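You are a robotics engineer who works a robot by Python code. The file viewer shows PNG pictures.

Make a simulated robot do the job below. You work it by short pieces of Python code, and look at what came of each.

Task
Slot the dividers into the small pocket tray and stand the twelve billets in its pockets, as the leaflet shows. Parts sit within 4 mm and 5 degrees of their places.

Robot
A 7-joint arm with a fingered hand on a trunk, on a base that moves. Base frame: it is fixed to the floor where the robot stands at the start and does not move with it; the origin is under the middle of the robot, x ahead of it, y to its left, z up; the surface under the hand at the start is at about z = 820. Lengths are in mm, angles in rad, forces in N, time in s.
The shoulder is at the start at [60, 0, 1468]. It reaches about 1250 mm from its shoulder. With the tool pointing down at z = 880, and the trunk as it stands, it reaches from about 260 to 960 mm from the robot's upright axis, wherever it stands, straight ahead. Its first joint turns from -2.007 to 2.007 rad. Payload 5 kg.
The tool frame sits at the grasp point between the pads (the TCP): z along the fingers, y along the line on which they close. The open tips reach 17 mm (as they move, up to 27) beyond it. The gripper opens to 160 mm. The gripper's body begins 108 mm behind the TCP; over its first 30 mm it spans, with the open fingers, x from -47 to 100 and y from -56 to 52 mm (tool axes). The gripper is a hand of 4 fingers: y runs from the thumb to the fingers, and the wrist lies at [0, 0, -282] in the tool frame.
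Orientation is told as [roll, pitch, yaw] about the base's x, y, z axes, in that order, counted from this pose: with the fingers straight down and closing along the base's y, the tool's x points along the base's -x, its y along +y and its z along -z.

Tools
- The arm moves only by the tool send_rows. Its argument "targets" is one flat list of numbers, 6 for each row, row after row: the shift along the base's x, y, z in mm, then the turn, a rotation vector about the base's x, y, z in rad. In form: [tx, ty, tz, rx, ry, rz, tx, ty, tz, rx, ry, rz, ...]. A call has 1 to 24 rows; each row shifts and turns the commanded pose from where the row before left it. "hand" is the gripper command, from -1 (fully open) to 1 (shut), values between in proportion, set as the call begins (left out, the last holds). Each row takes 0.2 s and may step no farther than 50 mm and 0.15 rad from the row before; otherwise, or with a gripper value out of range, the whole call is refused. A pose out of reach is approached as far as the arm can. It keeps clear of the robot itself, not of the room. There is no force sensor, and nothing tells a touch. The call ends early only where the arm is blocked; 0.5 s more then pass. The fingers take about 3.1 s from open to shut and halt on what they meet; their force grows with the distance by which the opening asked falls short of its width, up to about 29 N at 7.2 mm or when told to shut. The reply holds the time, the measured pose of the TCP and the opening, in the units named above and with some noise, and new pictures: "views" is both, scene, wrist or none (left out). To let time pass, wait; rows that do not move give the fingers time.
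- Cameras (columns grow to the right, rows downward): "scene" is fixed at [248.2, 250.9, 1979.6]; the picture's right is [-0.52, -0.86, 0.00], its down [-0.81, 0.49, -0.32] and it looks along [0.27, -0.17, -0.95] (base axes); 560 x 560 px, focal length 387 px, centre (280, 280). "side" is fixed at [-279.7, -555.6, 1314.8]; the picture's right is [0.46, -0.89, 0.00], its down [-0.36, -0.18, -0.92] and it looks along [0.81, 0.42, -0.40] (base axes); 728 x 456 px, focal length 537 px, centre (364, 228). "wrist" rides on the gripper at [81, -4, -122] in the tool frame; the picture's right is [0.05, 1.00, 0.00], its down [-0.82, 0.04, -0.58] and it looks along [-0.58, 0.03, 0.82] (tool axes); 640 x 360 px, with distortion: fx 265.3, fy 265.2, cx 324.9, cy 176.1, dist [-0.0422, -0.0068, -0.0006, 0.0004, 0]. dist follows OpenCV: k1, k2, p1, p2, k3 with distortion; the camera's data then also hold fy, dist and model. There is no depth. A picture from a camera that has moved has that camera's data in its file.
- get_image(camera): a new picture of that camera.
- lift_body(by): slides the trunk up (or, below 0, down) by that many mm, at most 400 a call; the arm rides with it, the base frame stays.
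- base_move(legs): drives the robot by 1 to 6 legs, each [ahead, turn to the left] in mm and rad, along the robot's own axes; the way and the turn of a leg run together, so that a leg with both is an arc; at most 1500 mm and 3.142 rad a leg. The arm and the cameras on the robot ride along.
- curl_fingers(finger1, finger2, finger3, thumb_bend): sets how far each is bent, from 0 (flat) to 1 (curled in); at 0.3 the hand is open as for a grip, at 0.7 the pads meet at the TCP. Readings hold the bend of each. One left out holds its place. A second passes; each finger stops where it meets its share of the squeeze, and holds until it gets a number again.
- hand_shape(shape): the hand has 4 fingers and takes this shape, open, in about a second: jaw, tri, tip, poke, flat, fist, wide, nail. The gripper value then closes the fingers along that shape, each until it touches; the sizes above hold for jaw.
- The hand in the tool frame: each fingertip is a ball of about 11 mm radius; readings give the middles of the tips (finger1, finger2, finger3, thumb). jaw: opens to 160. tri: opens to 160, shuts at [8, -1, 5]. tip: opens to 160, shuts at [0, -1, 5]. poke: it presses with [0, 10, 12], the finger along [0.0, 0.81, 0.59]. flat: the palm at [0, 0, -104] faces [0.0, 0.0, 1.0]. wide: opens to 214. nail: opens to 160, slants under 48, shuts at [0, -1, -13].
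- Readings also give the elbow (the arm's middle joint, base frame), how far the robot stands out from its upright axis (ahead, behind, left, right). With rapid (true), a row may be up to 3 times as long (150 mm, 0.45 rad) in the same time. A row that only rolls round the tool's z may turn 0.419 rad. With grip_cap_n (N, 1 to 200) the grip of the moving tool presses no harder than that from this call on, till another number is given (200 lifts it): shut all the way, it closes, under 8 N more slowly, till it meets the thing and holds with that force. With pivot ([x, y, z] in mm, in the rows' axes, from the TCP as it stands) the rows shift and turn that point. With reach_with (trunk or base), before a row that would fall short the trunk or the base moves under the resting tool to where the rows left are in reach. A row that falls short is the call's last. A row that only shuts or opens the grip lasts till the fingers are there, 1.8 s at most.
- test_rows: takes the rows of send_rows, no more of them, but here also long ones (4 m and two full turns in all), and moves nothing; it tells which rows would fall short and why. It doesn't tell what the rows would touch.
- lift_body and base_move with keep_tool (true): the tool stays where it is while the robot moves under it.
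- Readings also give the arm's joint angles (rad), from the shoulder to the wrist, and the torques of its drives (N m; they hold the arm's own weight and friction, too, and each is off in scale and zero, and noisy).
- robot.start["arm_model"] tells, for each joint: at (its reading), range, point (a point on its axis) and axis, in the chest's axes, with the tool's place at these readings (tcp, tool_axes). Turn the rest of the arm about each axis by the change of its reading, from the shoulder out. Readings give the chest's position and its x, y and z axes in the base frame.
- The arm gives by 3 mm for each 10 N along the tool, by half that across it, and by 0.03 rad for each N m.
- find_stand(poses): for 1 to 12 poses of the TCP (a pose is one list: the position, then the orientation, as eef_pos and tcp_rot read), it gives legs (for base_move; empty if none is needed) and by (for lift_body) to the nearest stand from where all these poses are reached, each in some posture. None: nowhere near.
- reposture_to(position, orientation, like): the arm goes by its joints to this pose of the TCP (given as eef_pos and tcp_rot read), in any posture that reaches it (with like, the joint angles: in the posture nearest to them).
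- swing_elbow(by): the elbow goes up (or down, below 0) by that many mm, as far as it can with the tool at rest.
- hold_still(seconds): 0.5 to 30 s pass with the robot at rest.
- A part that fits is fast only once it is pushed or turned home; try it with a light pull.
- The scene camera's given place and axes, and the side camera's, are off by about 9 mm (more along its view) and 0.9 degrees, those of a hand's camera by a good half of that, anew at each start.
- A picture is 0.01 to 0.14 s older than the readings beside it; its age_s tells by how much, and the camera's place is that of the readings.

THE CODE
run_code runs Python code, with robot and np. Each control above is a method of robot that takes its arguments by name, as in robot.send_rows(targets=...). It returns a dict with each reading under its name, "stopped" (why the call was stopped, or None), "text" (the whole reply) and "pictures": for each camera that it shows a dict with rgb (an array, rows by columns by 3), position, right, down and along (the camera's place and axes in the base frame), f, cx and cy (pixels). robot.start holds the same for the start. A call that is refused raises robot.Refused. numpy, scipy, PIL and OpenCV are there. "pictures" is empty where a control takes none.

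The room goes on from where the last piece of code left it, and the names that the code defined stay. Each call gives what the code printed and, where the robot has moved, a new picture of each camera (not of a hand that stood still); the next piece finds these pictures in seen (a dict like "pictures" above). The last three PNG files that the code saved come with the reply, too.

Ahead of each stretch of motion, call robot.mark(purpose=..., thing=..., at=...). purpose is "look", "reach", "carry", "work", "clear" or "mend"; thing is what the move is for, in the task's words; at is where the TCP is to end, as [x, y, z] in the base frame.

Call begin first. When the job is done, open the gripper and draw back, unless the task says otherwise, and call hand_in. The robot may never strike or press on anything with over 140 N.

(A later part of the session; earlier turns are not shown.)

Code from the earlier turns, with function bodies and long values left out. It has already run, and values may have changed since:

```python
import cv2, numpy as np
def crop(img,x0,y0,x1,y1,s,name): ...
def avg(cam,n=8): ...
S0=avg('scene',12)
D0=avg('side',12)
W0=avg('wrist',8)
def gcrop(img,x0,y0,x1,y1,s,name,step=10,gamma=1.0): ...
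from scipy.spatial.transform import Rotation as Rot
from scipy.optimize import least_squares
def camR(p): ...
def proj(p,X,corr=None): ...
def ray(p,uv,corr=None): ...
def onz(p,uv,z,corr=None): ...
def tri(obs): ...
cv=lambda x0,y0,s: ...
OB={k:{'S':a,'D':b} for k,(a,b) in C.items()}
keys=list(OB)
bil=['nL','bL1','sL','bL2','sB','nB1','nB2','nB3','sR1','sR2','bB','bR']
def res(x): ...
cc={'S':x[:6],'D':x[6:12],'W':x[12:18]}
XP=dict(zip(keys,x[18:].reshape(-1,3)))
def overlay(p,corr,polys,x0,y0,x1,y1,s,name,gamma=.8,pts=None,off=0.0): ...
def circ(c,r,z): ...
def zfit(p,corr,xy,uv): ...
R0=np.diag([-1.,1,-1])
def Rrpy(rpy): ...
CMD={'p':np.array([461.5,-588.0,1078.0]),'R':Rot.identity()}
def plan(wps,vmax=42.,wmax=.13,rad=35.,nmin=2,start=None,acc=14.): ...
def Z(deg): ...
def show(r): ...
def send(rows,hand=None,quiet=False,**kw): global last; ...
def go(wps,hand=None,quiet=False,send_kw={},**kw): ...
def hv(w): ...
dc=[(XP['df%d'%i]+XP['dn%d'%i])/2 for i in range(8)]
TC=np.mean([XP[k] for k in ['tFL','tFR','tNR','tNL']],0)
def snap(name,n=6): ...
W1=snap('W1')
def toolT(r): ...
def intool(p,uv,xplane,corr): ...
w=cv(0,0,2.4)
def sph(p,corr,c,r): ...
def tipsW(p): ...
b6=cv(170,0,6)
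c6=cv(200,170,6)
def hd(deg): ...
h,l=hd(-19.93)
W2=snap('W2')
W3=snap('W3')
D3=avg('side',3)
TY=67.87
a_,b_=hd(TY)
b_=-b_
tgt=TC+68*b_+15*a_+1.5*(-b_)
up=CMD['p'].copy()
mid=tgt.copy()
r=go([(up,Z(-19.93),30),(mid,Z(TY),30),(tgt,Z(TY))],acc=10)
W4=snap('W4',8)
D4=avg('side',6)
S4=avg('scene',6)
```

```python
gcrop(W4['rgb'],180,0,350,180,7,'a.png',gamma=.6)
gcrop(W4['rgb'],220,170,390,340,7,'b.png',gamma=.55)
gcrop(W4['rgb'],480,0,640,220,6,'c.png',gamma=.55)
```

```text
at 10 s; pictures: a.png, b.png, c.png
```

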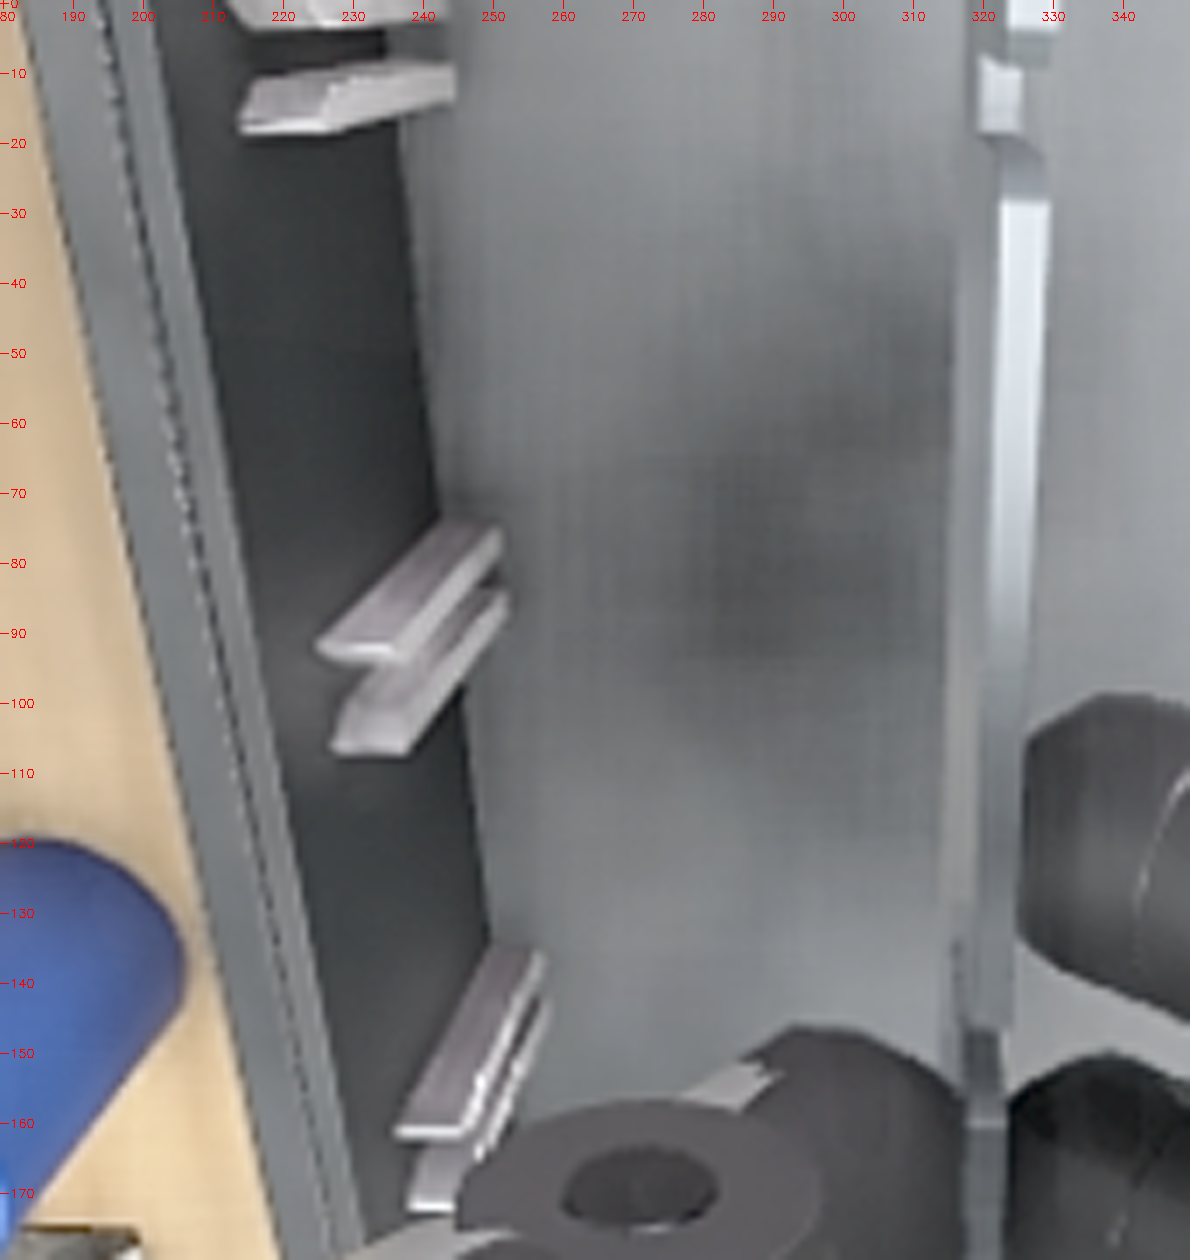

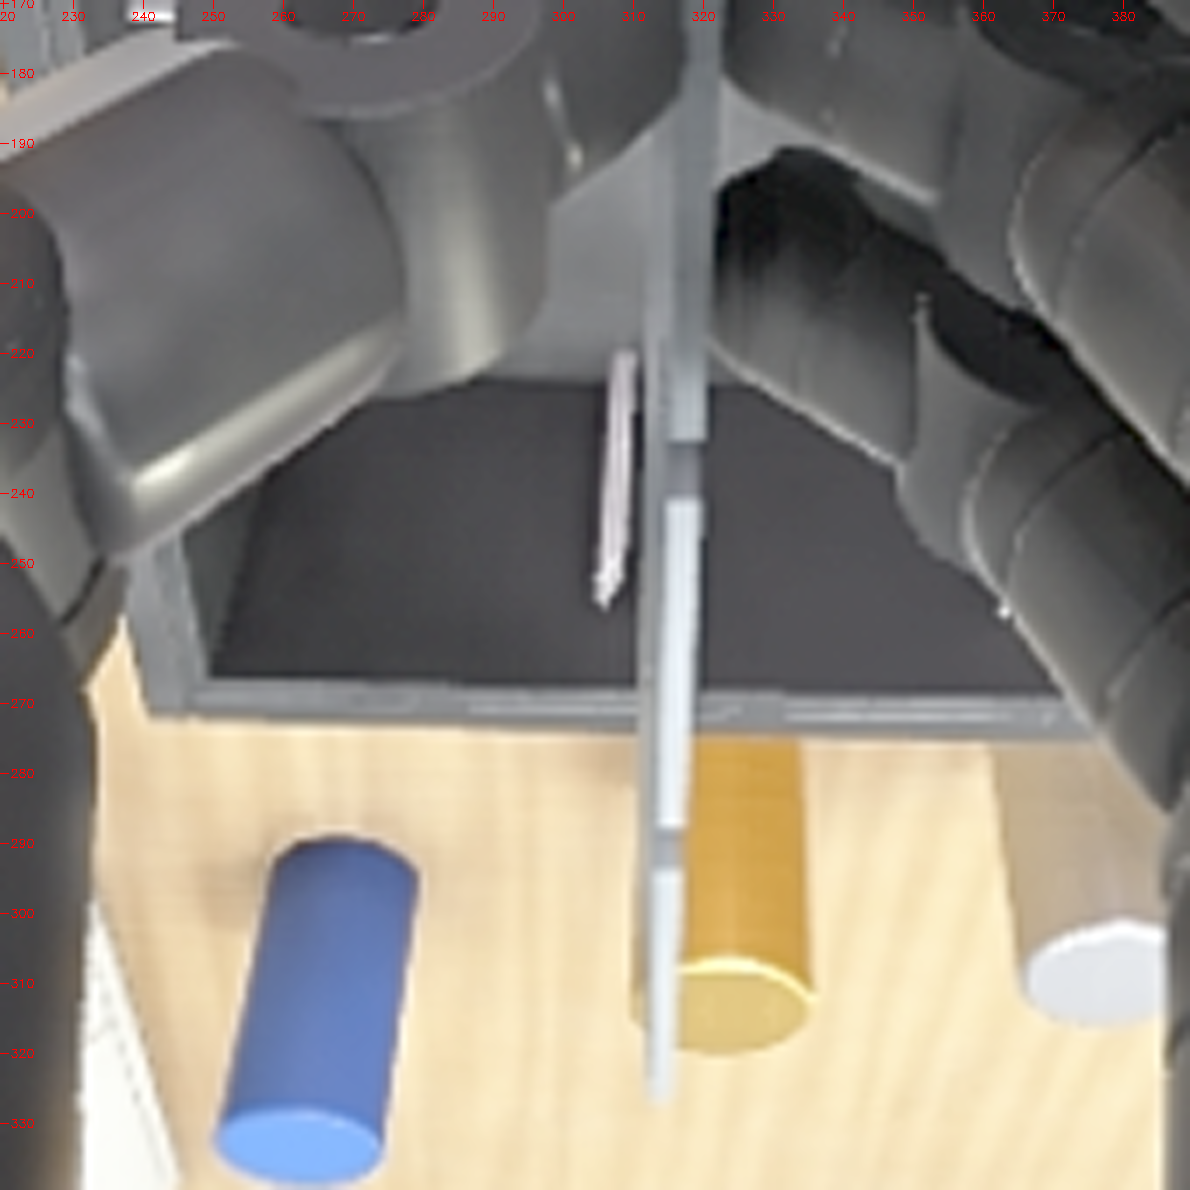

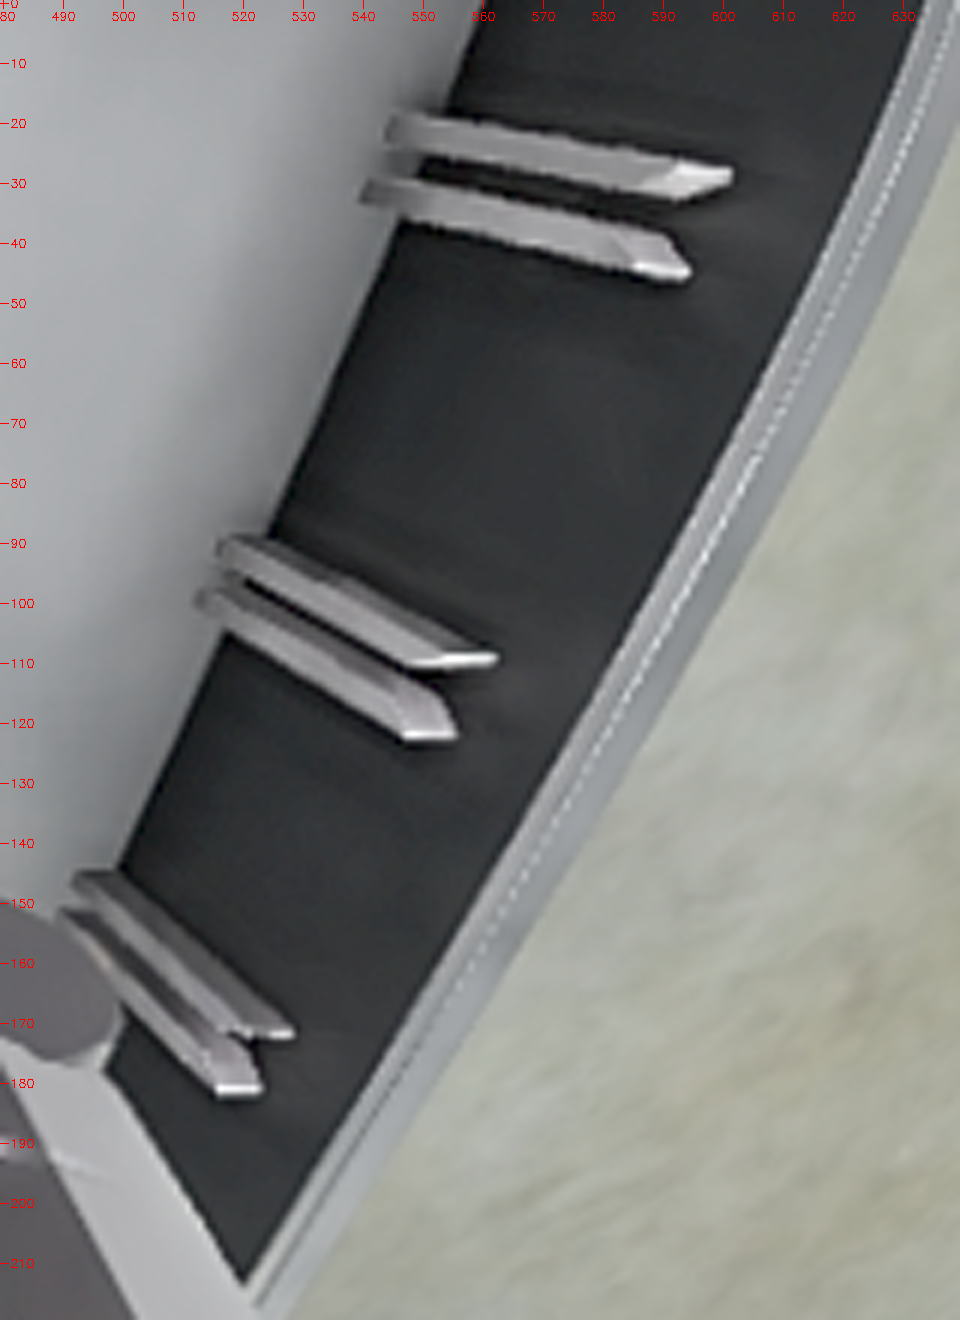

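```python
from scipy.ndimage import map_coordinates, gaussian_filter1d
def gray(p):
    if 'g' not in p: p['g']=(p['rgb'].astype(np.float32).mean(2)/255.)**0.8*255
    return p['g']
def mkmask(polys):
    m=np.zeros((360,640),np.uint8)
    for pl in polys: cv2.fillPoly(m,[np.array(pl,np.int32)],1)
    return cv2.dilate(m,np.ones((7,7),np.uint8))
MTH=[(100,360),(130,215),(195,180),(235,155),(285,140),(322,140),(322,200),(300,228),(240,262),(238,360)]
MFI=[(322,95),(420,100),(510,145),(530,200),(590,320),(590,360),(382,360),(382,285),(345,245),(318,222)]
MASK=mkmask([MTH,MFI]); MASKD=mkmask([MTH,MFI,[(315,0),(333,0),(318,335),(308,335)]])
def infront(p,X,corr):
    c=(X-p['position'])@camR(p); return (c[:,2]>20)&(np.hypot(c[:,0],c[:,1])/np.maximum(c[:,2],1)<1.55)
def findedge(p,corr,A,B,side,n=20,rng=4,mask=None,thr=4,ts=None,img=None):
    """edge A-B; side: 3D dir pointing to the brighter side. returns ts, uv, normals"""
    A=np.array(A,float);B=np.array(B,float)
    ts=np.linspace(0.02,.98,n) if ts is None else np.array(ts)
    X=A+np.outer(ts,B-A); ok=infront(p,X,corr)
    u=proj(p,X,corr); tg=proj(p,X+(B-A)/np.linalg.norm(B-A),corr)-u; tg/=np.linalg.norm(tg,axis=1)[:,None]
    nr=np.c_[-tg[:,1],tg[:,0]]; sg=np.sign(((proj(p,X+side,corr)-u)*nr).sum(1)); nr*=sg[:,None]
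    g=gray(p) if img is None else img; H,Wd=g.shape; out=[]
    ss=np.arange(-rng-1.5,rng+1.51,.25)
    for i in range(len(ts)):
        if not ok[i] or not(3<u[i,0]<Wd-3 and 3<u[i,1]<H-3): continue
        if mask is not None and mask[int(u[i,1]),int(u[i,0])]: continue
        q=u[i]+ss[:,None,None]*nr[i]+np.arange(-2,3)[None,:,None]*tg[i]-.5
        pr=map_coordinates(g,[q[...,1],q[...,0]],order=1,mode='nearest').mean(1)
        d=gaussian_filter1d(pr,2.0,order=1)*4; j=6+np.argmax(d[6:-6])
        if d[j]<thr or j in(6,len(d)-7): continue
        den=d[j-1]-2*d[j]+d[j+1]; o=ss[j]+(.125*(d[j-1]-d[j+1])/den if den<0 else 0)
        out.append((ts[i],u[i]+o*nr[i],nr[i]))
    if not out: return None
    return tuple(np.array(z) for z in zip(*out))
def solve(par,free,fun,loss='soft_l1',verbose=False):
    ks=[k for k in free]; sz=[np.size(par[k]) for k in ks]; x0=np.concatenate([np.ravel(par[k]) for k in ks]).astype(float)
    def un(x):
        q=dict(par);i=0
        for k,s in zip(ks,sz):
            q[k]=x[i:i+s] if np.ndim(par[k]) else x[i]; i+=s
        return q
    s=least_squares(lambda x:fun(un(x)),x0,loss=loss,f_scale=2.0,x_scale='jac',max_nfev=40)
    q=un(s.x)
    try: sd=un(np.sqrt(np.diag(np.linalg.pinv(s.jac.T@s.jac,rcond=1e-14))))
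    except Exception: sd=None
    return q,sd,s
def TW(q,a,b,z):
    A,Bn=hd(q['ty']); return np.array([q['tx'],q['tyy'],0])+A*a-Bn*b+[0,0,z]
def trayedges(q):
    L,Wd,zf,zr,rw=q['L'],q['Wd'],q['zf'],q['zr'],q['rw']; E={}
    A,Bn=hd(q['ty']); B=-Bn; up=np.array([0,0,1.])
    for s,nm in((1,'F'),(-1,'N')):
        E['in'+nm]=(TW(q,-L,s*Wd,zr),TW(q,L,s*Wd,zr),s*B)
        E['fl'+nm]=(TW(q,-L,s*Wd,zf),TW(q,L,s*Wd,zf),-s*B)
        E['out'+nm]=(TW(q,-L,s*(Wd+rw),zr),TW(q,L,s*(Wd+rw),zr),s*B)
    for s,nm in((1,'L'),(-1,'R')):
        E['in'+nm]=(TW(q,s*L,-Wd,zr),TW(q,s*L,Wd,zr),s*A)
        E['fl'+nm]=(TW(q,s*L,-Wd,zf),TW(q,s*L,Wd,zf),-s*A)
        E['out'+nm]=(TW(q,s*(L+rw),-Wd,zr),TW(q,s*(L+rw),Wd,zr),s*A)
    return E
Q={'cS':cc['S'].copy(),'cD':cc['D'].copy(),'cW':cc['W'].copy(),'tx':TC[0],'tyy':TC[1],'ty':TY,'L':187.5,'Wd':137.,'zf':827.,'zr':897.,'rw':12.,'pa':62.,'pb':68.,'zrib':885.,'mouth':5.,'ribd':8.}
def ribpts(q):
    out=[]
    for s in(1,-1):
        for k in range(-2,3):
            for e in(-1,1):
                out+=[TW(q,k*q['pa']+e*q['mouth'],s*q['Wd'],q['zrib']),TW(q,k*q['pa']+e*q['mouth'],s*(q['Wd']-q['ribd']),q['zrib'])]
        for k in range(-1,2):
            for e in(-1,1):
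                out+=[TW(q,s*q['L'],k*q['pb']+e*q['mouth'],q['zrib']),TW(q,s*(q['L']-q['ribd']),k*q['pb']+e*q['mouth'],q['zrib'])]
    return np.array(out)
def ov2(p,corr,polys,pts,box,s,name,gamma=.7):
    pp=[]
    for pl in polys:
        pl=np.array(pl,float); qq=np.concatenate([np.linspace(a,b,25 if len(pl)<8 else 2) for a,b in zip(pl[:-1],pl[1:])])
        ok=infront(p,qq,corr); idx=np.where(ok)[0]
        for seg in np.split(idx,np.where(np.diff(idx)>1)[0]+1):
            if len(seg)>1: pp.append(qq[seg])
    if pts is not None: pts=np.array(pts); pts=pts[infront(p,pts,corr)]
    return overlay(p,corr,pp,*box,s,name,gamma=gamma,pts=pts)
ov2(W4,Q['cW'],[e[:2] for e in trayedges(Q).values()]+[circ(XP[k],19.5,889) for k in bil],ribpts(Q),(0,0,640,360),2.5,'a.png')
ov2(W3,Q['cW'],[e[:2] for e in trayedges(Q).values()],ribpts(Q),(380,0,640,300),4,'b.png')
```

```text
at 10 s; pictures: a.png, b.png
```

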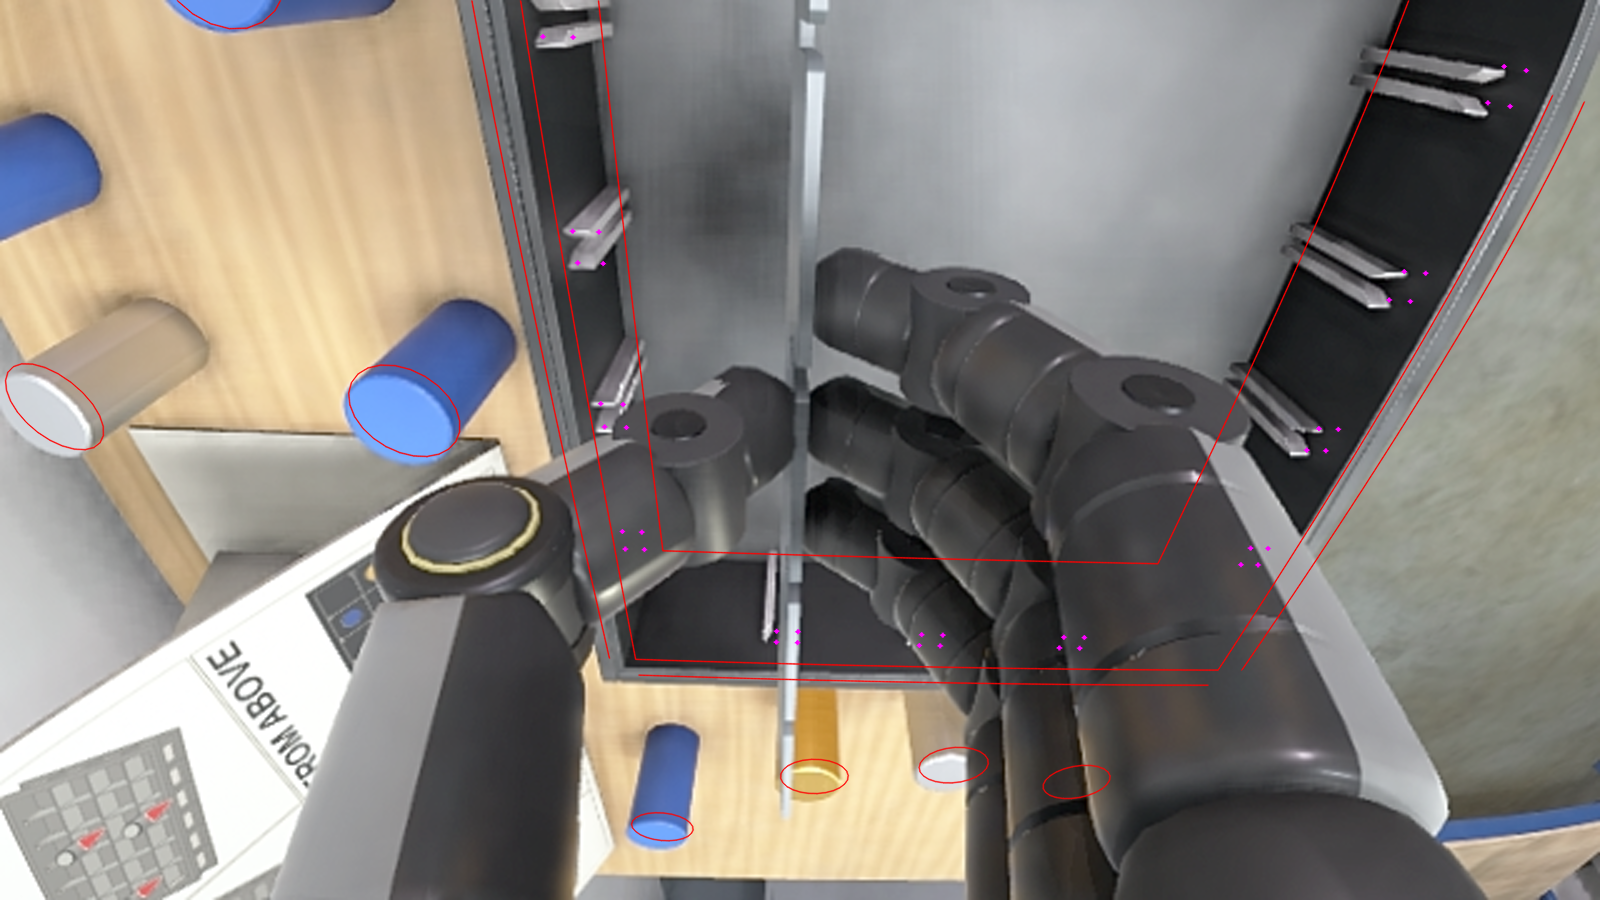

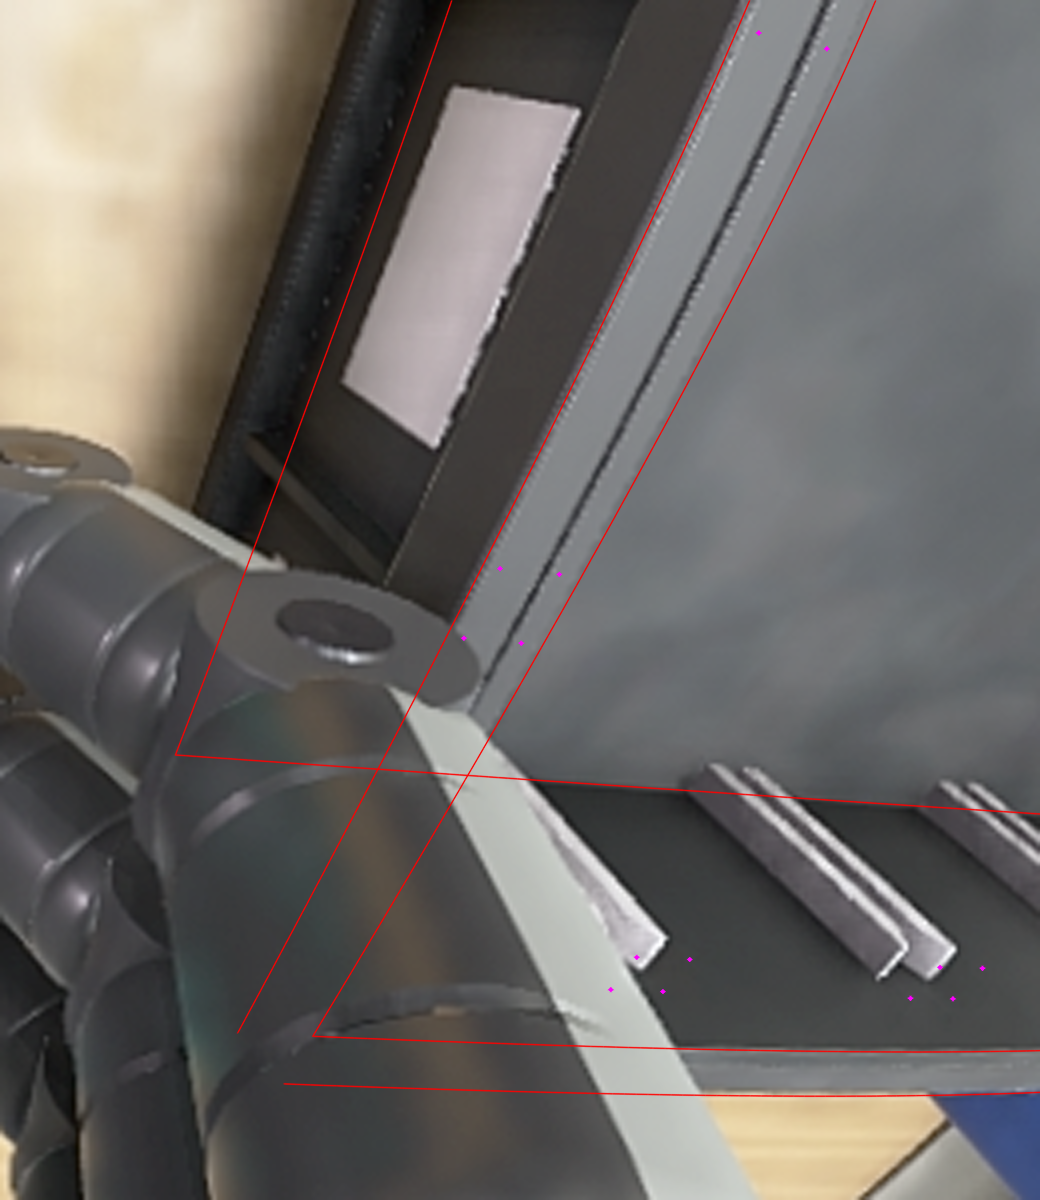

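```python
VIEW={'S0':(S0,'cS'),'D0':(D0,'cD'),'W0':(W0,'cW'),'W1':(W1,'cW'),'W2':(W2,'cW'),'W3':(W3,'cW'),'W4':(W4,'cW')}
def vcorr(q,v):
    c=q[VIEW[v][1]]
    return c+q['d'+v] if 'd'+v in q else c
for v in VIEW:
    if v[0]=='W': Q['d'+v]=np.zeros(6)
PO=[]  # (view, fn(q), uv, sigma)
for k in keys:
    if k[:2] in('df','dn') or k[0]=='t' and k!='tabFR': continue
    Q['X'+k]=XP[k].copy()
    for c,uv in OB[k].items(): PO.append((c+'0',(lambda q,k=k:q['X'+k]),uv,.4))
for i in range(8): Q['div%d'%i]=np.array([dc[i][0],dc[i][1],-19.93])
Q.update(zl=877.6,zs=878.4,hl=185.3,hs=135.9,ms=4.2)
def DP(q,i,s,t=0):
    h,l=hd(q['div%d'%i][2]); return np.array([q['div%d'%i][0],q['div%d'%i][1],q['zl'] if i<3 else q['zs']])+h*s+l*t
for i in range(8):
    for nm,s in(('df',1),('dn',-1)):
        for c,uv in OB[nm+str(i)].items(): PO.append((c+'0',(lambda q,i=i,s=s:DP(q,i,s*(q['hl'] if i<3 else q['hs']))),uv,.5))
for k,(sa_,sb_) in {'tFL':(1,1),'tFR':(-1,1),'tNR':(-1,-1),'tNL':(1,-1)}.items():
    for c,uv in OB[k].items(): PO.append((c+'0',(lambda q,a=sa_,b=sb_:TW(q,a*(q['L']+q['rw']),b*(q['Wd']+q['rw']),q['zr'])),uv,.7))
def slot(v,i,k,e,uv): PO.append((v,(lambda q:DP(q,i,k*q['pa']+e*q['ms'])),uv,.4))
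for a in [(0,-1,-1,953,203),(0,-1,1,946,291),(0,0,-1,922,770),(0,0,1,914,832),(1,-1,-1,556,182),(1,-1,1,563,270),(1,0,-1,595,756),(2,-1,-1,160,166),(2,-1,1,180,257),(2,0,-1,264,742)]: slot('W1',*a[:3],b6(*a[3:]))
for a in [(0,1,-1,719,152),(0,1,1,713,193),(0,2,-1,701,447),(0,2,1,699,472),(1,2,1,466,465)]: slot('W1',*a[:3],c6(*a[3:]))
w3=cv(160,0,4); w2_=cv(200,0,4)
for a in [(1,-1,1,274,93),(1,0,-1,329,568),(1,0,1,340,627),(1,2,-1,408,1139),(2,0,-1,19,556),(2,0,1,42,616)]: slot('W3',*a[:3],w3(*a[3:]))
for a in [(1,-1,1,164,77),(1,0,-1,207,496),(0,-1,-1,503,14),(0,-1,1,499,95),(0,0,-1,480,510)]: slot('W2',*a[:3],w2_(*a[3:]))
def pt(v,k,uv,s=.5): PO.append((v,(lambda q:q['X'+k]),uv,s))
pt('W1','p31',c6(549,998)); pt('W1','pBL',c6(991,667)); pt('W1','bR',w(165,702),.8); pt('W1','nB2',w(1470,632),.8)
a7=cv(180,0,7); b7=cv(220,170,7); cc6=cv(480,0,6); w3b=cv(380,0,4)
pt('W4','nB2',w(383,402),.8); pt('W4','nL',b7(299,1144)); pt('W4','bL1',b7(724,1005)); pt('W4','sL',b7(1107,973),.8)
def rib(v,s,k,e,inner,uv): PO.append((v,(lambda q:TW(q,k*q['pa']+e*q['mouth'],s*(q['Wd']-inner*q['ribd']),q['zrib'])),uv,.5))
for a in [(-1,1,0,240,129),(-1,1,1,325,129),(0,-1,0,318,650),(0,-1,1,398,654),(0,1,0,333,747),(0,1,1,408,748),(1,-1,0,396,1132),(1,-1,1,462,1133),(1,1,0,410,1203)]: rib('W4',1,*a[:3],a7(*a[3:]))
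for a in [(-1,-1,0,733,176),(-1,-1,1,675,174),(-1,1,0,690,273),(-1,1,1,635,270),(0,-1,0,498,659),(0,-1,1,445,659),(0,1,0,457,736),(0,1,1,402,736),(1,-1,0,295,1033),(1,1,0,262,1089),(1,1,1,215,1089)]: rib('W4',-1,*a[:3],cc6(*a[3:]))
for a in [(-1,-1,0,882,977),(-1,-1,1,907,947),(-1,1,0,927,979),(-1,1,1,953,949),(-2,1,0,639,968),(-2,1,1,664,937)]: rib('W3',1,*a[:3],w3b(*a[3:]))
PO.append(('W4',lambda q:TW(q,q['L'],q['pb']+q['mouth'],q['zrib']),b7(604,607),.5))
PO.append(('W4',lambda q:TW(q,q['L'],q['Wd'],q['zr']),b7(209,678),.5))
EO=[]
def addedges(v,names,rng=3,n=30,mask=None,q=None):
    q=q or Q; E=trayedges(q)
    for nm in names:
        f=findedge(VIEW[v][0],vcorr(q,v),*E[nm],n=n,rng=rng,mask=mask)
        if f: EO.append((v,nm,*f))
def gres(q,split=False):
    r=[];cr={v:vcorr(q,v) for v in VIEW}
    for v in VIEW:
        o=[x for x in PO if x[0]==v]
        if o: r.append(((proj(VIEW[v][0],[x[1](q) for x in o],cr[v])-[x[2] for x in o])/np.array([x[3] for x in o])[:,None]).ravel())
    E=trayedges(q)
    for v,nm,ts,uv,nr in EO:
        A,B,_=E[nm]; r.append(((proj(VIEW[v][0],A+np.outer(ts,B-A),cr[v])-uv)*nr).sum(1)/.6)
    if split: return r
    for c,s in(('cS',1),('cD',1),('cW',.55)): r+=[q[c][:3]/(np.array([5,5,9])*s),q[c][3:]/(.009*s)]
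    for v in VIEW:
        if 'd'+v in q: r.append(q['d'+v]/[.7,.7,.7,.0012,.0012,.0012])
    z=np.array([q['X'+k][2] for k in bil]); r.append((z-z.mean())/.3)
    return np.concatenate(r)
import time; t0=time.time()
Q,sd,s=solve(Q,list(Q),gres); print(time.time()-t0,np.sqrt(np.mean(s.fun**2)))
def report():
    for k in Q:
        if k[0]!='X': print(k,np.round(Q[k]*(np.r_[1,1,1,57.3,57.3,57.3] if np.size(Q[k])==6 else 1),2),'+-',np.round(sd[k]*(np.r_[1,1,1,57.3,57.3,57.3] if np.size(Q[k])==6 else 1),2))
report()
ov2(W4,vcorr(Q,'W4'),[e[:2] for e in trayedges(Q).values()]+[circ(Q['X'+k],19.5,Q['X'+k][2]) for k in bil],ribpts(Q),(0,0,640,360),2.5,'a.png')
```

```text
5.668271780014038 0.5363311387578227
cS [-9.04  0.19  5.74 -0.15 -0.09 -0.1 ] +- [3.79 3.55 3.88 0.17 0.18 0.13]
cD [ 5.92 -0.29 -2.71 -0.24  0.07  0.14] +- [2.38 3.   2.64 0.07 0.14 0.08]
cW [ 2.73 -0.88 -3.44  0.49 -0.05  0.47] +- [0.99 1.8  2.57 0.1  0.12 0.13]
tx 552.6 +- 1.01
tyy 88.03 +- 0.83
ty 67.57 +- 0.15
L 189.48 +- 0.92
Wd 138.66 +- 0.5
zf 65.68 +- 0.0
zr 895.47 +- 3.19
rw 9.56 +- 0.68
pa 62.84 +- 0.21
pb 69.16 +- 0.67
zrib 878.26 +- 3.18
mouth 5.65 +- 0.09
ribd 8.3 +- 0.18
dW0 [-0.03  0.36 -0.19 -0.02 -0.01  0.02] +- [0.67 0.65 0.66 0.07 0.07 0.07]
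dW1 [ 0.65 -0.27 -0.44 -0.   -0.01  0.02] +- [0.47 0.45 0.48 0.06 0.06 0.06]
dW2 [-0.19 -0.17  0.81 -0.   -0.01  0.01] +- [0.46 0.45 0.54 0.07 0.07 0.07]
dW3 [-0.37  0.47 -0.57  0.01  0.02 -0.01] +- [0.47 0.45 0.49 0.06 0.06 0.06]
dW4 [ 0.14 -0.44  0.39  0.04  0.01 -0.01] +- [0.69 0.68 0.62 0.07 0.06 0.06]
div0 [ 523.05 -200.82  -20.37] +- [0.8  0.99 0.16]
div1 [ 509.06 -238.37  -20.37] +- [0.83 1.04 0.16]
div2 [ 495.23 -276.04  -20.29] +- [0.87 1.11 0.22]
div3 [ 480.86 -313.46  -20.2 ] +- [1.22 1.22 0.29]
div4 [ 467.18 -350.67  -20.22] +- [1.14 1.24 0.26]
div5 [ 453.28 -388.35  -20.23] +- [1.16 1.27 0.25]
div6 [ 438.91 -425.97  -20.17] +- [1.2  1.3  0.24]
div7 [ 425.27 -463.33  -20.31] +- [1.24 1.34 0.23]
zl 876.5 +- 3.13
zs 877.18 +- 3.15
hl 185.33 +- 0.65
hs 135.86 +- 0.49
ms 4.26 +- 0.06
at 10 s; pictures: a.png
```

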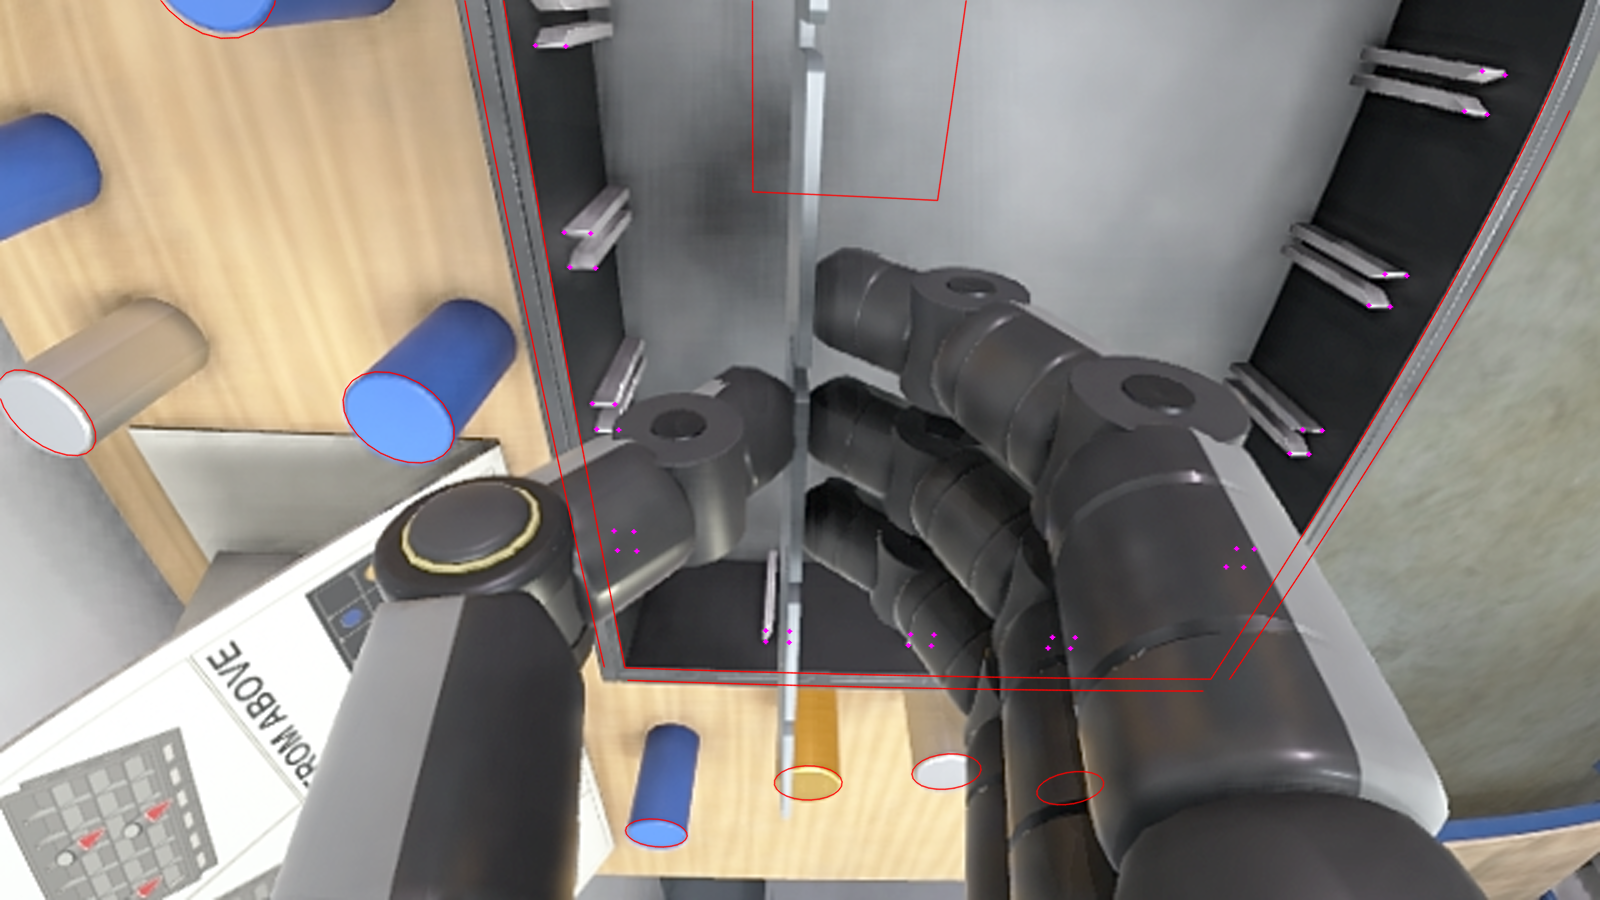

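```python
Q['zf']=826.; Q['rw']=12.; Q['L']=188.5
# fingertips seen in the wrist camera tie the camera to the hand (tool frame, no pose noise)
P_,R_=toolT(W3['read'])
TOOLCAM={k:W0[k] for k in('f','fy','cx','cy','dist')}
pos=[];Rm=[]
for p in (W0,W1,W2,W3,W4):
    P_,R_=toolT(p['read']); pos.append((p['position']-P_)@R_); Rm.append(R_.T@camR(p))
print(np.array(pos)); Rm=Rot.from_matrix(np.array(Rm)); print(np.degrees((Rm*Rm.mean().inv()).as_rotvec()))
Rm=Rm.mean().as_matrix(); TOOLCAM.update(position=np.mean(pos,0),right=Rm[:,0],down=Rm[:,1],along=Rm[:,2])
FT=np.array([[30,90.5,7],[0,-92.5,4],[30,18.5,5.6],[0,18.5,5.6],[-30,18.5,5.6]]); FTuv=proj(TOOLCAM,FT,cc['W'])+[0,1.0]
_g=gres
def gres2(q): return np.r_[_g(q),((proj(TOOLCAM,FT,q['cW'])-FTuv)/2.0).ravel()]
for it in range(2):
    EO.clear()
    addedges('W4',['inF','flF','outF','inN','flN','inL','flL','outL'],rng=4 if it==0 else 2,n=50,mask=MASKD)
    for v in('W1','W2','W3'): addedges(v,['inF','flF','outF'],rng=4 if it==0 else 2,n=40,mask=mkmask([MTH,MFI,[(322,95),(420,100),(540,145),(600,320),(600,360),(400,360)]]))
    addedges('S0',['inF','flF','outF','inL','flL','outL','inR','flR'],rng=1.5,n=16)
    addedges('D0',['inF','flF','inL','flL'],rng=2,n=16)
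    Q,sd,s=solve(Q,list(Q),gres2); print(np.sqrt(np.mean(s.fun**2)))
report()
rr=gres(Q,True)[-len(EO):]
for e,r_ in zip(EO,rr): print(e[0],e[1],len(r_),np.median(r_*.6).round(2),np.std(r_*.6).round(2),end=' | ')
ov2(W4,vcorr(Q,'W4'),[e[:2] for e in trayedges(Q).values()]+[circ(Q['X'+k],19.5,Q['X'+k][2]) for k in bil],ribpts(Q),(0,0,640,360),2.5,'a.png')
```

```text
[[  81.28   -2.98 -122.68]
 [  81.43   -3.8  -122.3 ]
 [  82.43   -4.27 -122.3 ]
 [  81.54   -3.46 -121.68]
 [  83.35   -2.77 -122.8 ]]
[[ 0.01  0.09  0.05]
 [-0.08  0.06  0.  ]
 [-0.01  0.07 -0.04]
 [-0.   -0.02 -0.08]
 [ 0.09 -0.21  0.06]]
0.9561877163316245
0.609688633792814
cS [-9.24  0.81  5.86 -0.08 -0.06  0.01] +- [3.27 3.23 2.75 0.15 0.15 0.11]
cD [ 3.9  -0.8  -3.44 -0.29  0.23  0.14] +- [2.13 1.51 2.17 0.06 0.12 0.07]
cW [ 1.75 -0.86 -3.83  0.57 -0.06  0.54] +- [0.5  0.55 1.02 0.08 0.1  0.11]
tx 553.5 +- 0.76
tyy 87.3 +- 0.79
ty 67.45 +- 0.13
L 188.27 +- 0.51
Wd 138.07 +- 0.39
zf 824.48 +- 1.27
zr 895.4 +- 1.17
rw 11.62 +- 0.12
pa 62.7 +- 0.19
pb 68.73 +- 0.65
zrib 878.55 +- 1.19
mouth 5.63 +- 0.09
ribd 8.3 +- 0.17
dW0 [-0.09  0.34 -0.25 -0.02 -0.02  0.02] +- [0.66 0.62 0.66 0.07 0.07 0.07]
dW1 [ 0.64 -0.05 -0.37  0.01 -0.   -0.03] +- [0.44 0.43 0.47 0.06 0.06 0.04]
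dW2 [-0.27  0.08  0.65 -0.    0.02  0.02] +- [0.43 0.43 0.49 0.07 0.07 0.05]
dW3 [-0.37  0.72 -0.85  0.01  0.04  0.01] +- [0.44 0.44 0.48 0.06 0.06 0.05]
dW4 [ 0.5  -0.79  1.28  0.02 -0.04  0.02] +- [0.68 0.67 0.64 0.06 0.06 0.06]
div0 [ 522.36 -201.62  -20.41] +- [0.64 0.57 0.15]
div1 [ 508.36 -239.15  -20.4 ] +- [0.66 0.6  0.15]
div2 [ 494.53 -276.8   -20.36] +- [0.7  0.66 0.2 ]
div3 [ 480.63 -314.18  -20.34] +- [1.1  0.87 0.28]
div4 [ 466.91 -351.36  -20.35] +- [1.   0.86 0.25]
div5 [ 452.96 -389.03  -20.37] +- [1.02 0.88 0.24]
div6 [ 438.54 -426.64  -20.32] +- [1.04 0.91 0.23]
div7 [ 424.85 -464.01  -20.46] +- [1.07 0.94 0.22]
zl 877.01 +- 1.19
zs 877.04 +- 1.25
hl 185.43 +- 0.62
hs 136.0 +- 0.45
ms 4.24 +- 0.06
W4 inF 14 -0.25 0.07 | W4 flF 15 -0.08 0.25 | W4 outF 16 -0.05 0.12 | W4 inN 21 0.01 0.05 | W4 flN 16 -0.13 0.11 | W4 inL 19 0.07 0.19 | W4 outL 21 -0.09 0.16 | W1 inF 8 0.07 0.17 | W1 flF 10 0.11 0.75 | W1 outF 5 -0.06 0.39 | W2 inF 7 -0.03 0.17 | W2 flF 9 -0.07 0.69 | W2 outF 3 1.15 0.76 | W3 inF 5 0.06 0.21 | W3 flF 6 0.1 0.53 | W3 outF 3 -0.04 0.68 | S0 inF 16 0.09 0.08 | S0 flF 15 -0.11 0.1 | S0 outF 16 -0.1 0.1 | S0 inL 16 0.08 0.17 | S0 flL 11 -0.27 0.13 | S0 outL 16 -0.19 0.1 | S0 inR 16 -0.15 0.06 | S0 flR 15 -0.16 0.35 | D0 inF 9 0.23 0.05 | D0 flF 10 0.04 0.14 | D0 inL 16 -1.11 0.82 | D0 flL 12 -0.14 0.64 |
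at 10 s; pictures: a.png
```

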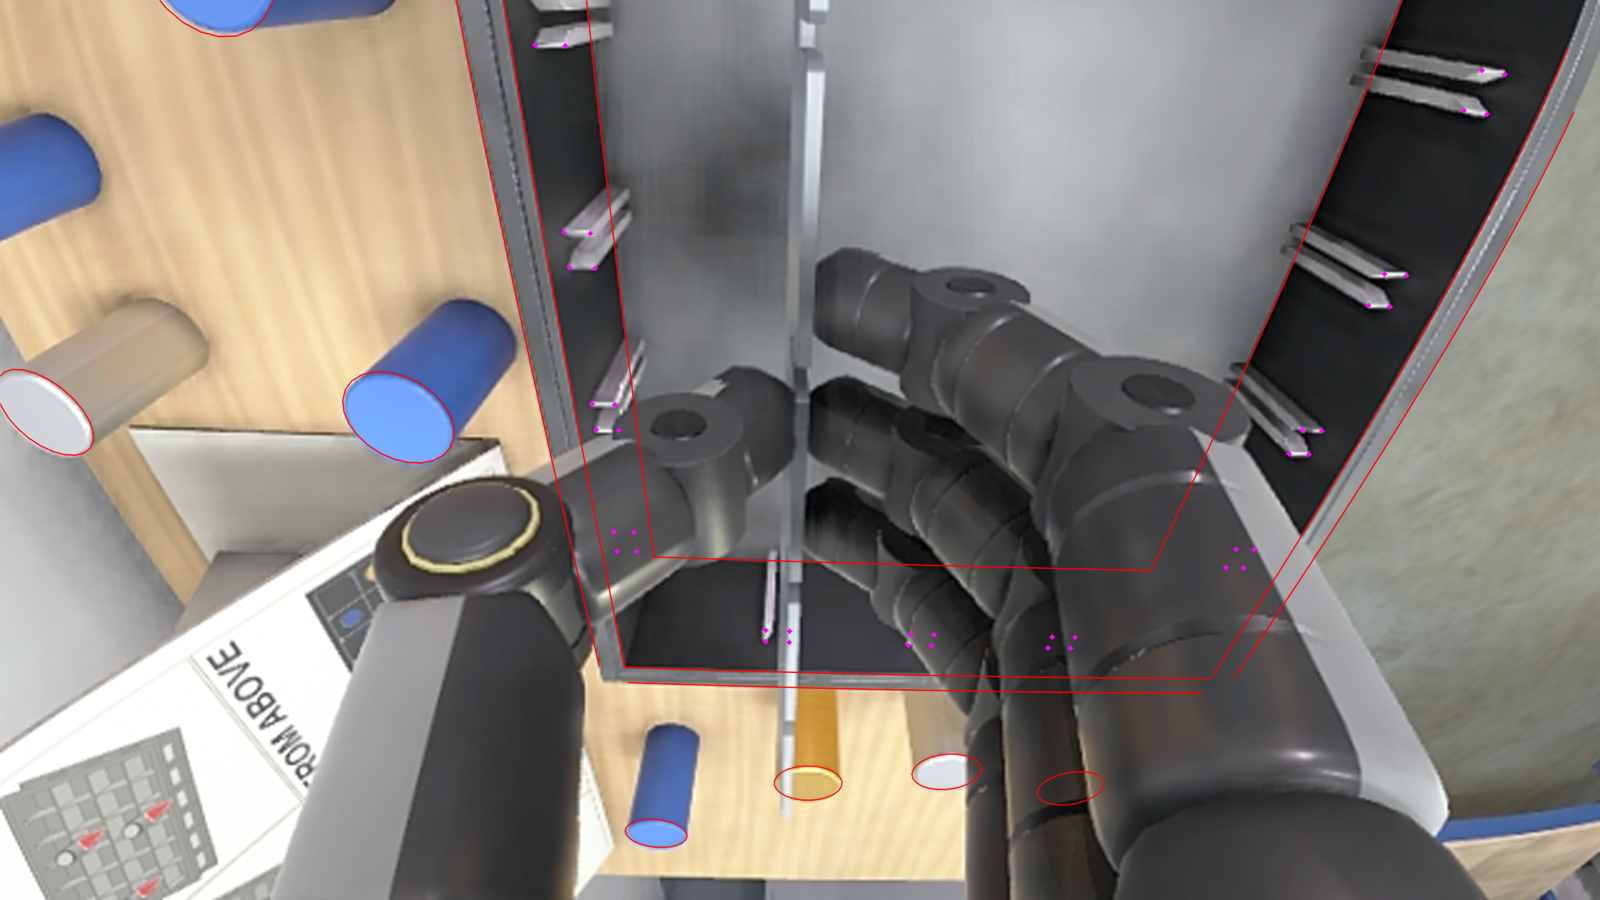

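```python
def truetool(p,corr):
    """tool pose implied by the camera pose (with per-view correction)"""
    Rc=camR(p); t=p['position']+Rc@corr[:3]; Rc=Rc@Rot.from_rotvec(corr[3:]).as_matrix()
    Rt=camR(TOOLCAM); tt=TOOLCAM['position']+Rt@Q['cW'][:3]; Rt=Rt@Rot.from_rotvec(Q['cW'][3:]).as_matrix()
    R=Rc@Rt.T; return t-R@tt,R
def HD(g,s,t,d):
    """held divider point in tool frame; g=[x,y,z,rx,ry,rz]; s along -x"""
    return np.array(g[:3])+Rot.from_rotvec(g[3:6]).apply([-s,t,d])
Pt,Rt_=truetool(W4,vcorr(Q,'W4')); print(Pt,Rot.from_matrix(Rt_@R0).as_euler('xyz',degrees=True),CMD['p'])
pa=Q['pa'];ms=Q['ms']
marks=[(-pa-ms,a7(1033,30)),(-pa+ms,a7(1026,201)),(-ms,a7(988,1028)),(ms,a7(985,1125)),(pa-ms,b7(688,441)),(pa+ms,b7(683,499)),(2*pa-ms,b7(670,828)),(2*pa+ms,b7(667,867))]
d4=cv(150,100,5)
def ehd(p,g,t,d,side,s0,s1,n=25,rng=2.5,thr=2):
    A=HD(g,s0,t,d);B=HD(g,s1,t,d); pc=dict(TOOLCAM); pc['g']=gray(p)
    f=findedge(pc,Q['cW'],A,B,np.array([0,side,0.]),n=n,rng=rng,thr=thr)
    return None if f is None else (s0+(s1-s0)*f[0],t,d,f[1],f[2])
def fres(q):
    g=q['g']; r=[]
    for s_,uv in marks: r+=list((proj(TOOLCAM,HD(g,s_,0,0),Q['cW'])[0]-uv)/.3)
    r+=list((proj(TOOLCAM,HD(g,-pa,0,q['sd']),Q['cW'])[0]-a7(1000,97))/.5)
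    for uv in [a7(956,300),a7(950,550),a7(943,800),b7(645,400),b7(637,700)]:
        ss=np.linspace(-80,190,200); u=proj(TOOLCAM,[HD(g,s_,-1.5,q['H']) for s_ in ss],Q['cW']); r.append((np.interp(uv[1],u[:,1],u[:,0])-uv[0])/.4)
    for (s_,d_),uv in [((-q['hl'],0),d4(994,468)),((-q['hl'],q['H']),d4(1004,619)),((q['hl'],0),d4(495,274)),((q['hl'],q['H']),d4(502,374))]:
        r+=list((proj(D0,Pt+Rt_@HD(g,s_,1.5,d_),Q['cD'])[0]-uv)/.6)
    r.append((q['sd']-q['H']/2-.5)/1); r.append((q['H']-52)/1.5)
    return np.array(r)
q,sdq,s=solve({'g':np.array([15,-1.5,-4,0,0,0.]),'H':52.,'sd':26.,'hl':186.},['g','H','sd','hl'],fres)
print(q['g'][:3],np.degrees(q['g'][3:]),q['H'],q['sd'],q['hl'],sdq['g'][:3],np.degrees(sdq['g'][3:]),s.fun)
G=q['g']; HH=q['H']
def totray(X):
    A,Bn=hd(Q['ty']); X=np.atleast_2d(X)-[Q['tx'],Q['tyy'],0]; return np.c_[X@A,-X@Bn,X[:,2]]
print(totray([Pt+Rt_@HD(G,s_,0,d_) for s_ in(-186,0,186) for d_ in(0,HH)]))
pl=[[Pt+Rt_@HD(G,*z) for z in [(-186,1.5,0),(186,1.5,0),(186,1.5,HH),(-186,1.5,HH),(-186,1.5,0)]]]
ov2(D4,Q['cD'],pl,None,(235,140,375,240),10,'a.png')
ov2(S4,Q['cS'],pl,None,(195,220,345,290),10,'b.png')
```

```text
[616.13  75.12 958.33] [-0.05 -0.2  67.57] [617.46  74.45 959.  ]
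[15.47 -0.31 -4.36] [ 3.74 -0.16  0.08] 50.2607153600586 25.420624482957322 187.7805674853903 [0.08 0.06 0.26] [0.17 0.14 0.05] [-0.22  0.24 -0.36 -0.63  1.    0.68  0.46  1.42 -1.3  -1.41 -0.13  0.52 -0.28 -0.73  0.34  0.69  0.11 -1.25 -0.1  -0.24  0.04 -0.17  0.31 -0.57  9.98 -1.26
  0.11 -2.81  0.6  -0.07  0.81 -0.21 -1.16]
[[-188.72   62.98  961.45]
 [-188.4    66.31  911.31]
 [  -2.72   62.85  962.63]
 [  -2.4    66.18  912.48]
 [ 183.27   62.72  963.81]
 [ 183.59   66.05  913.66]]
at 10 s; pictures: a.png, b.png
```

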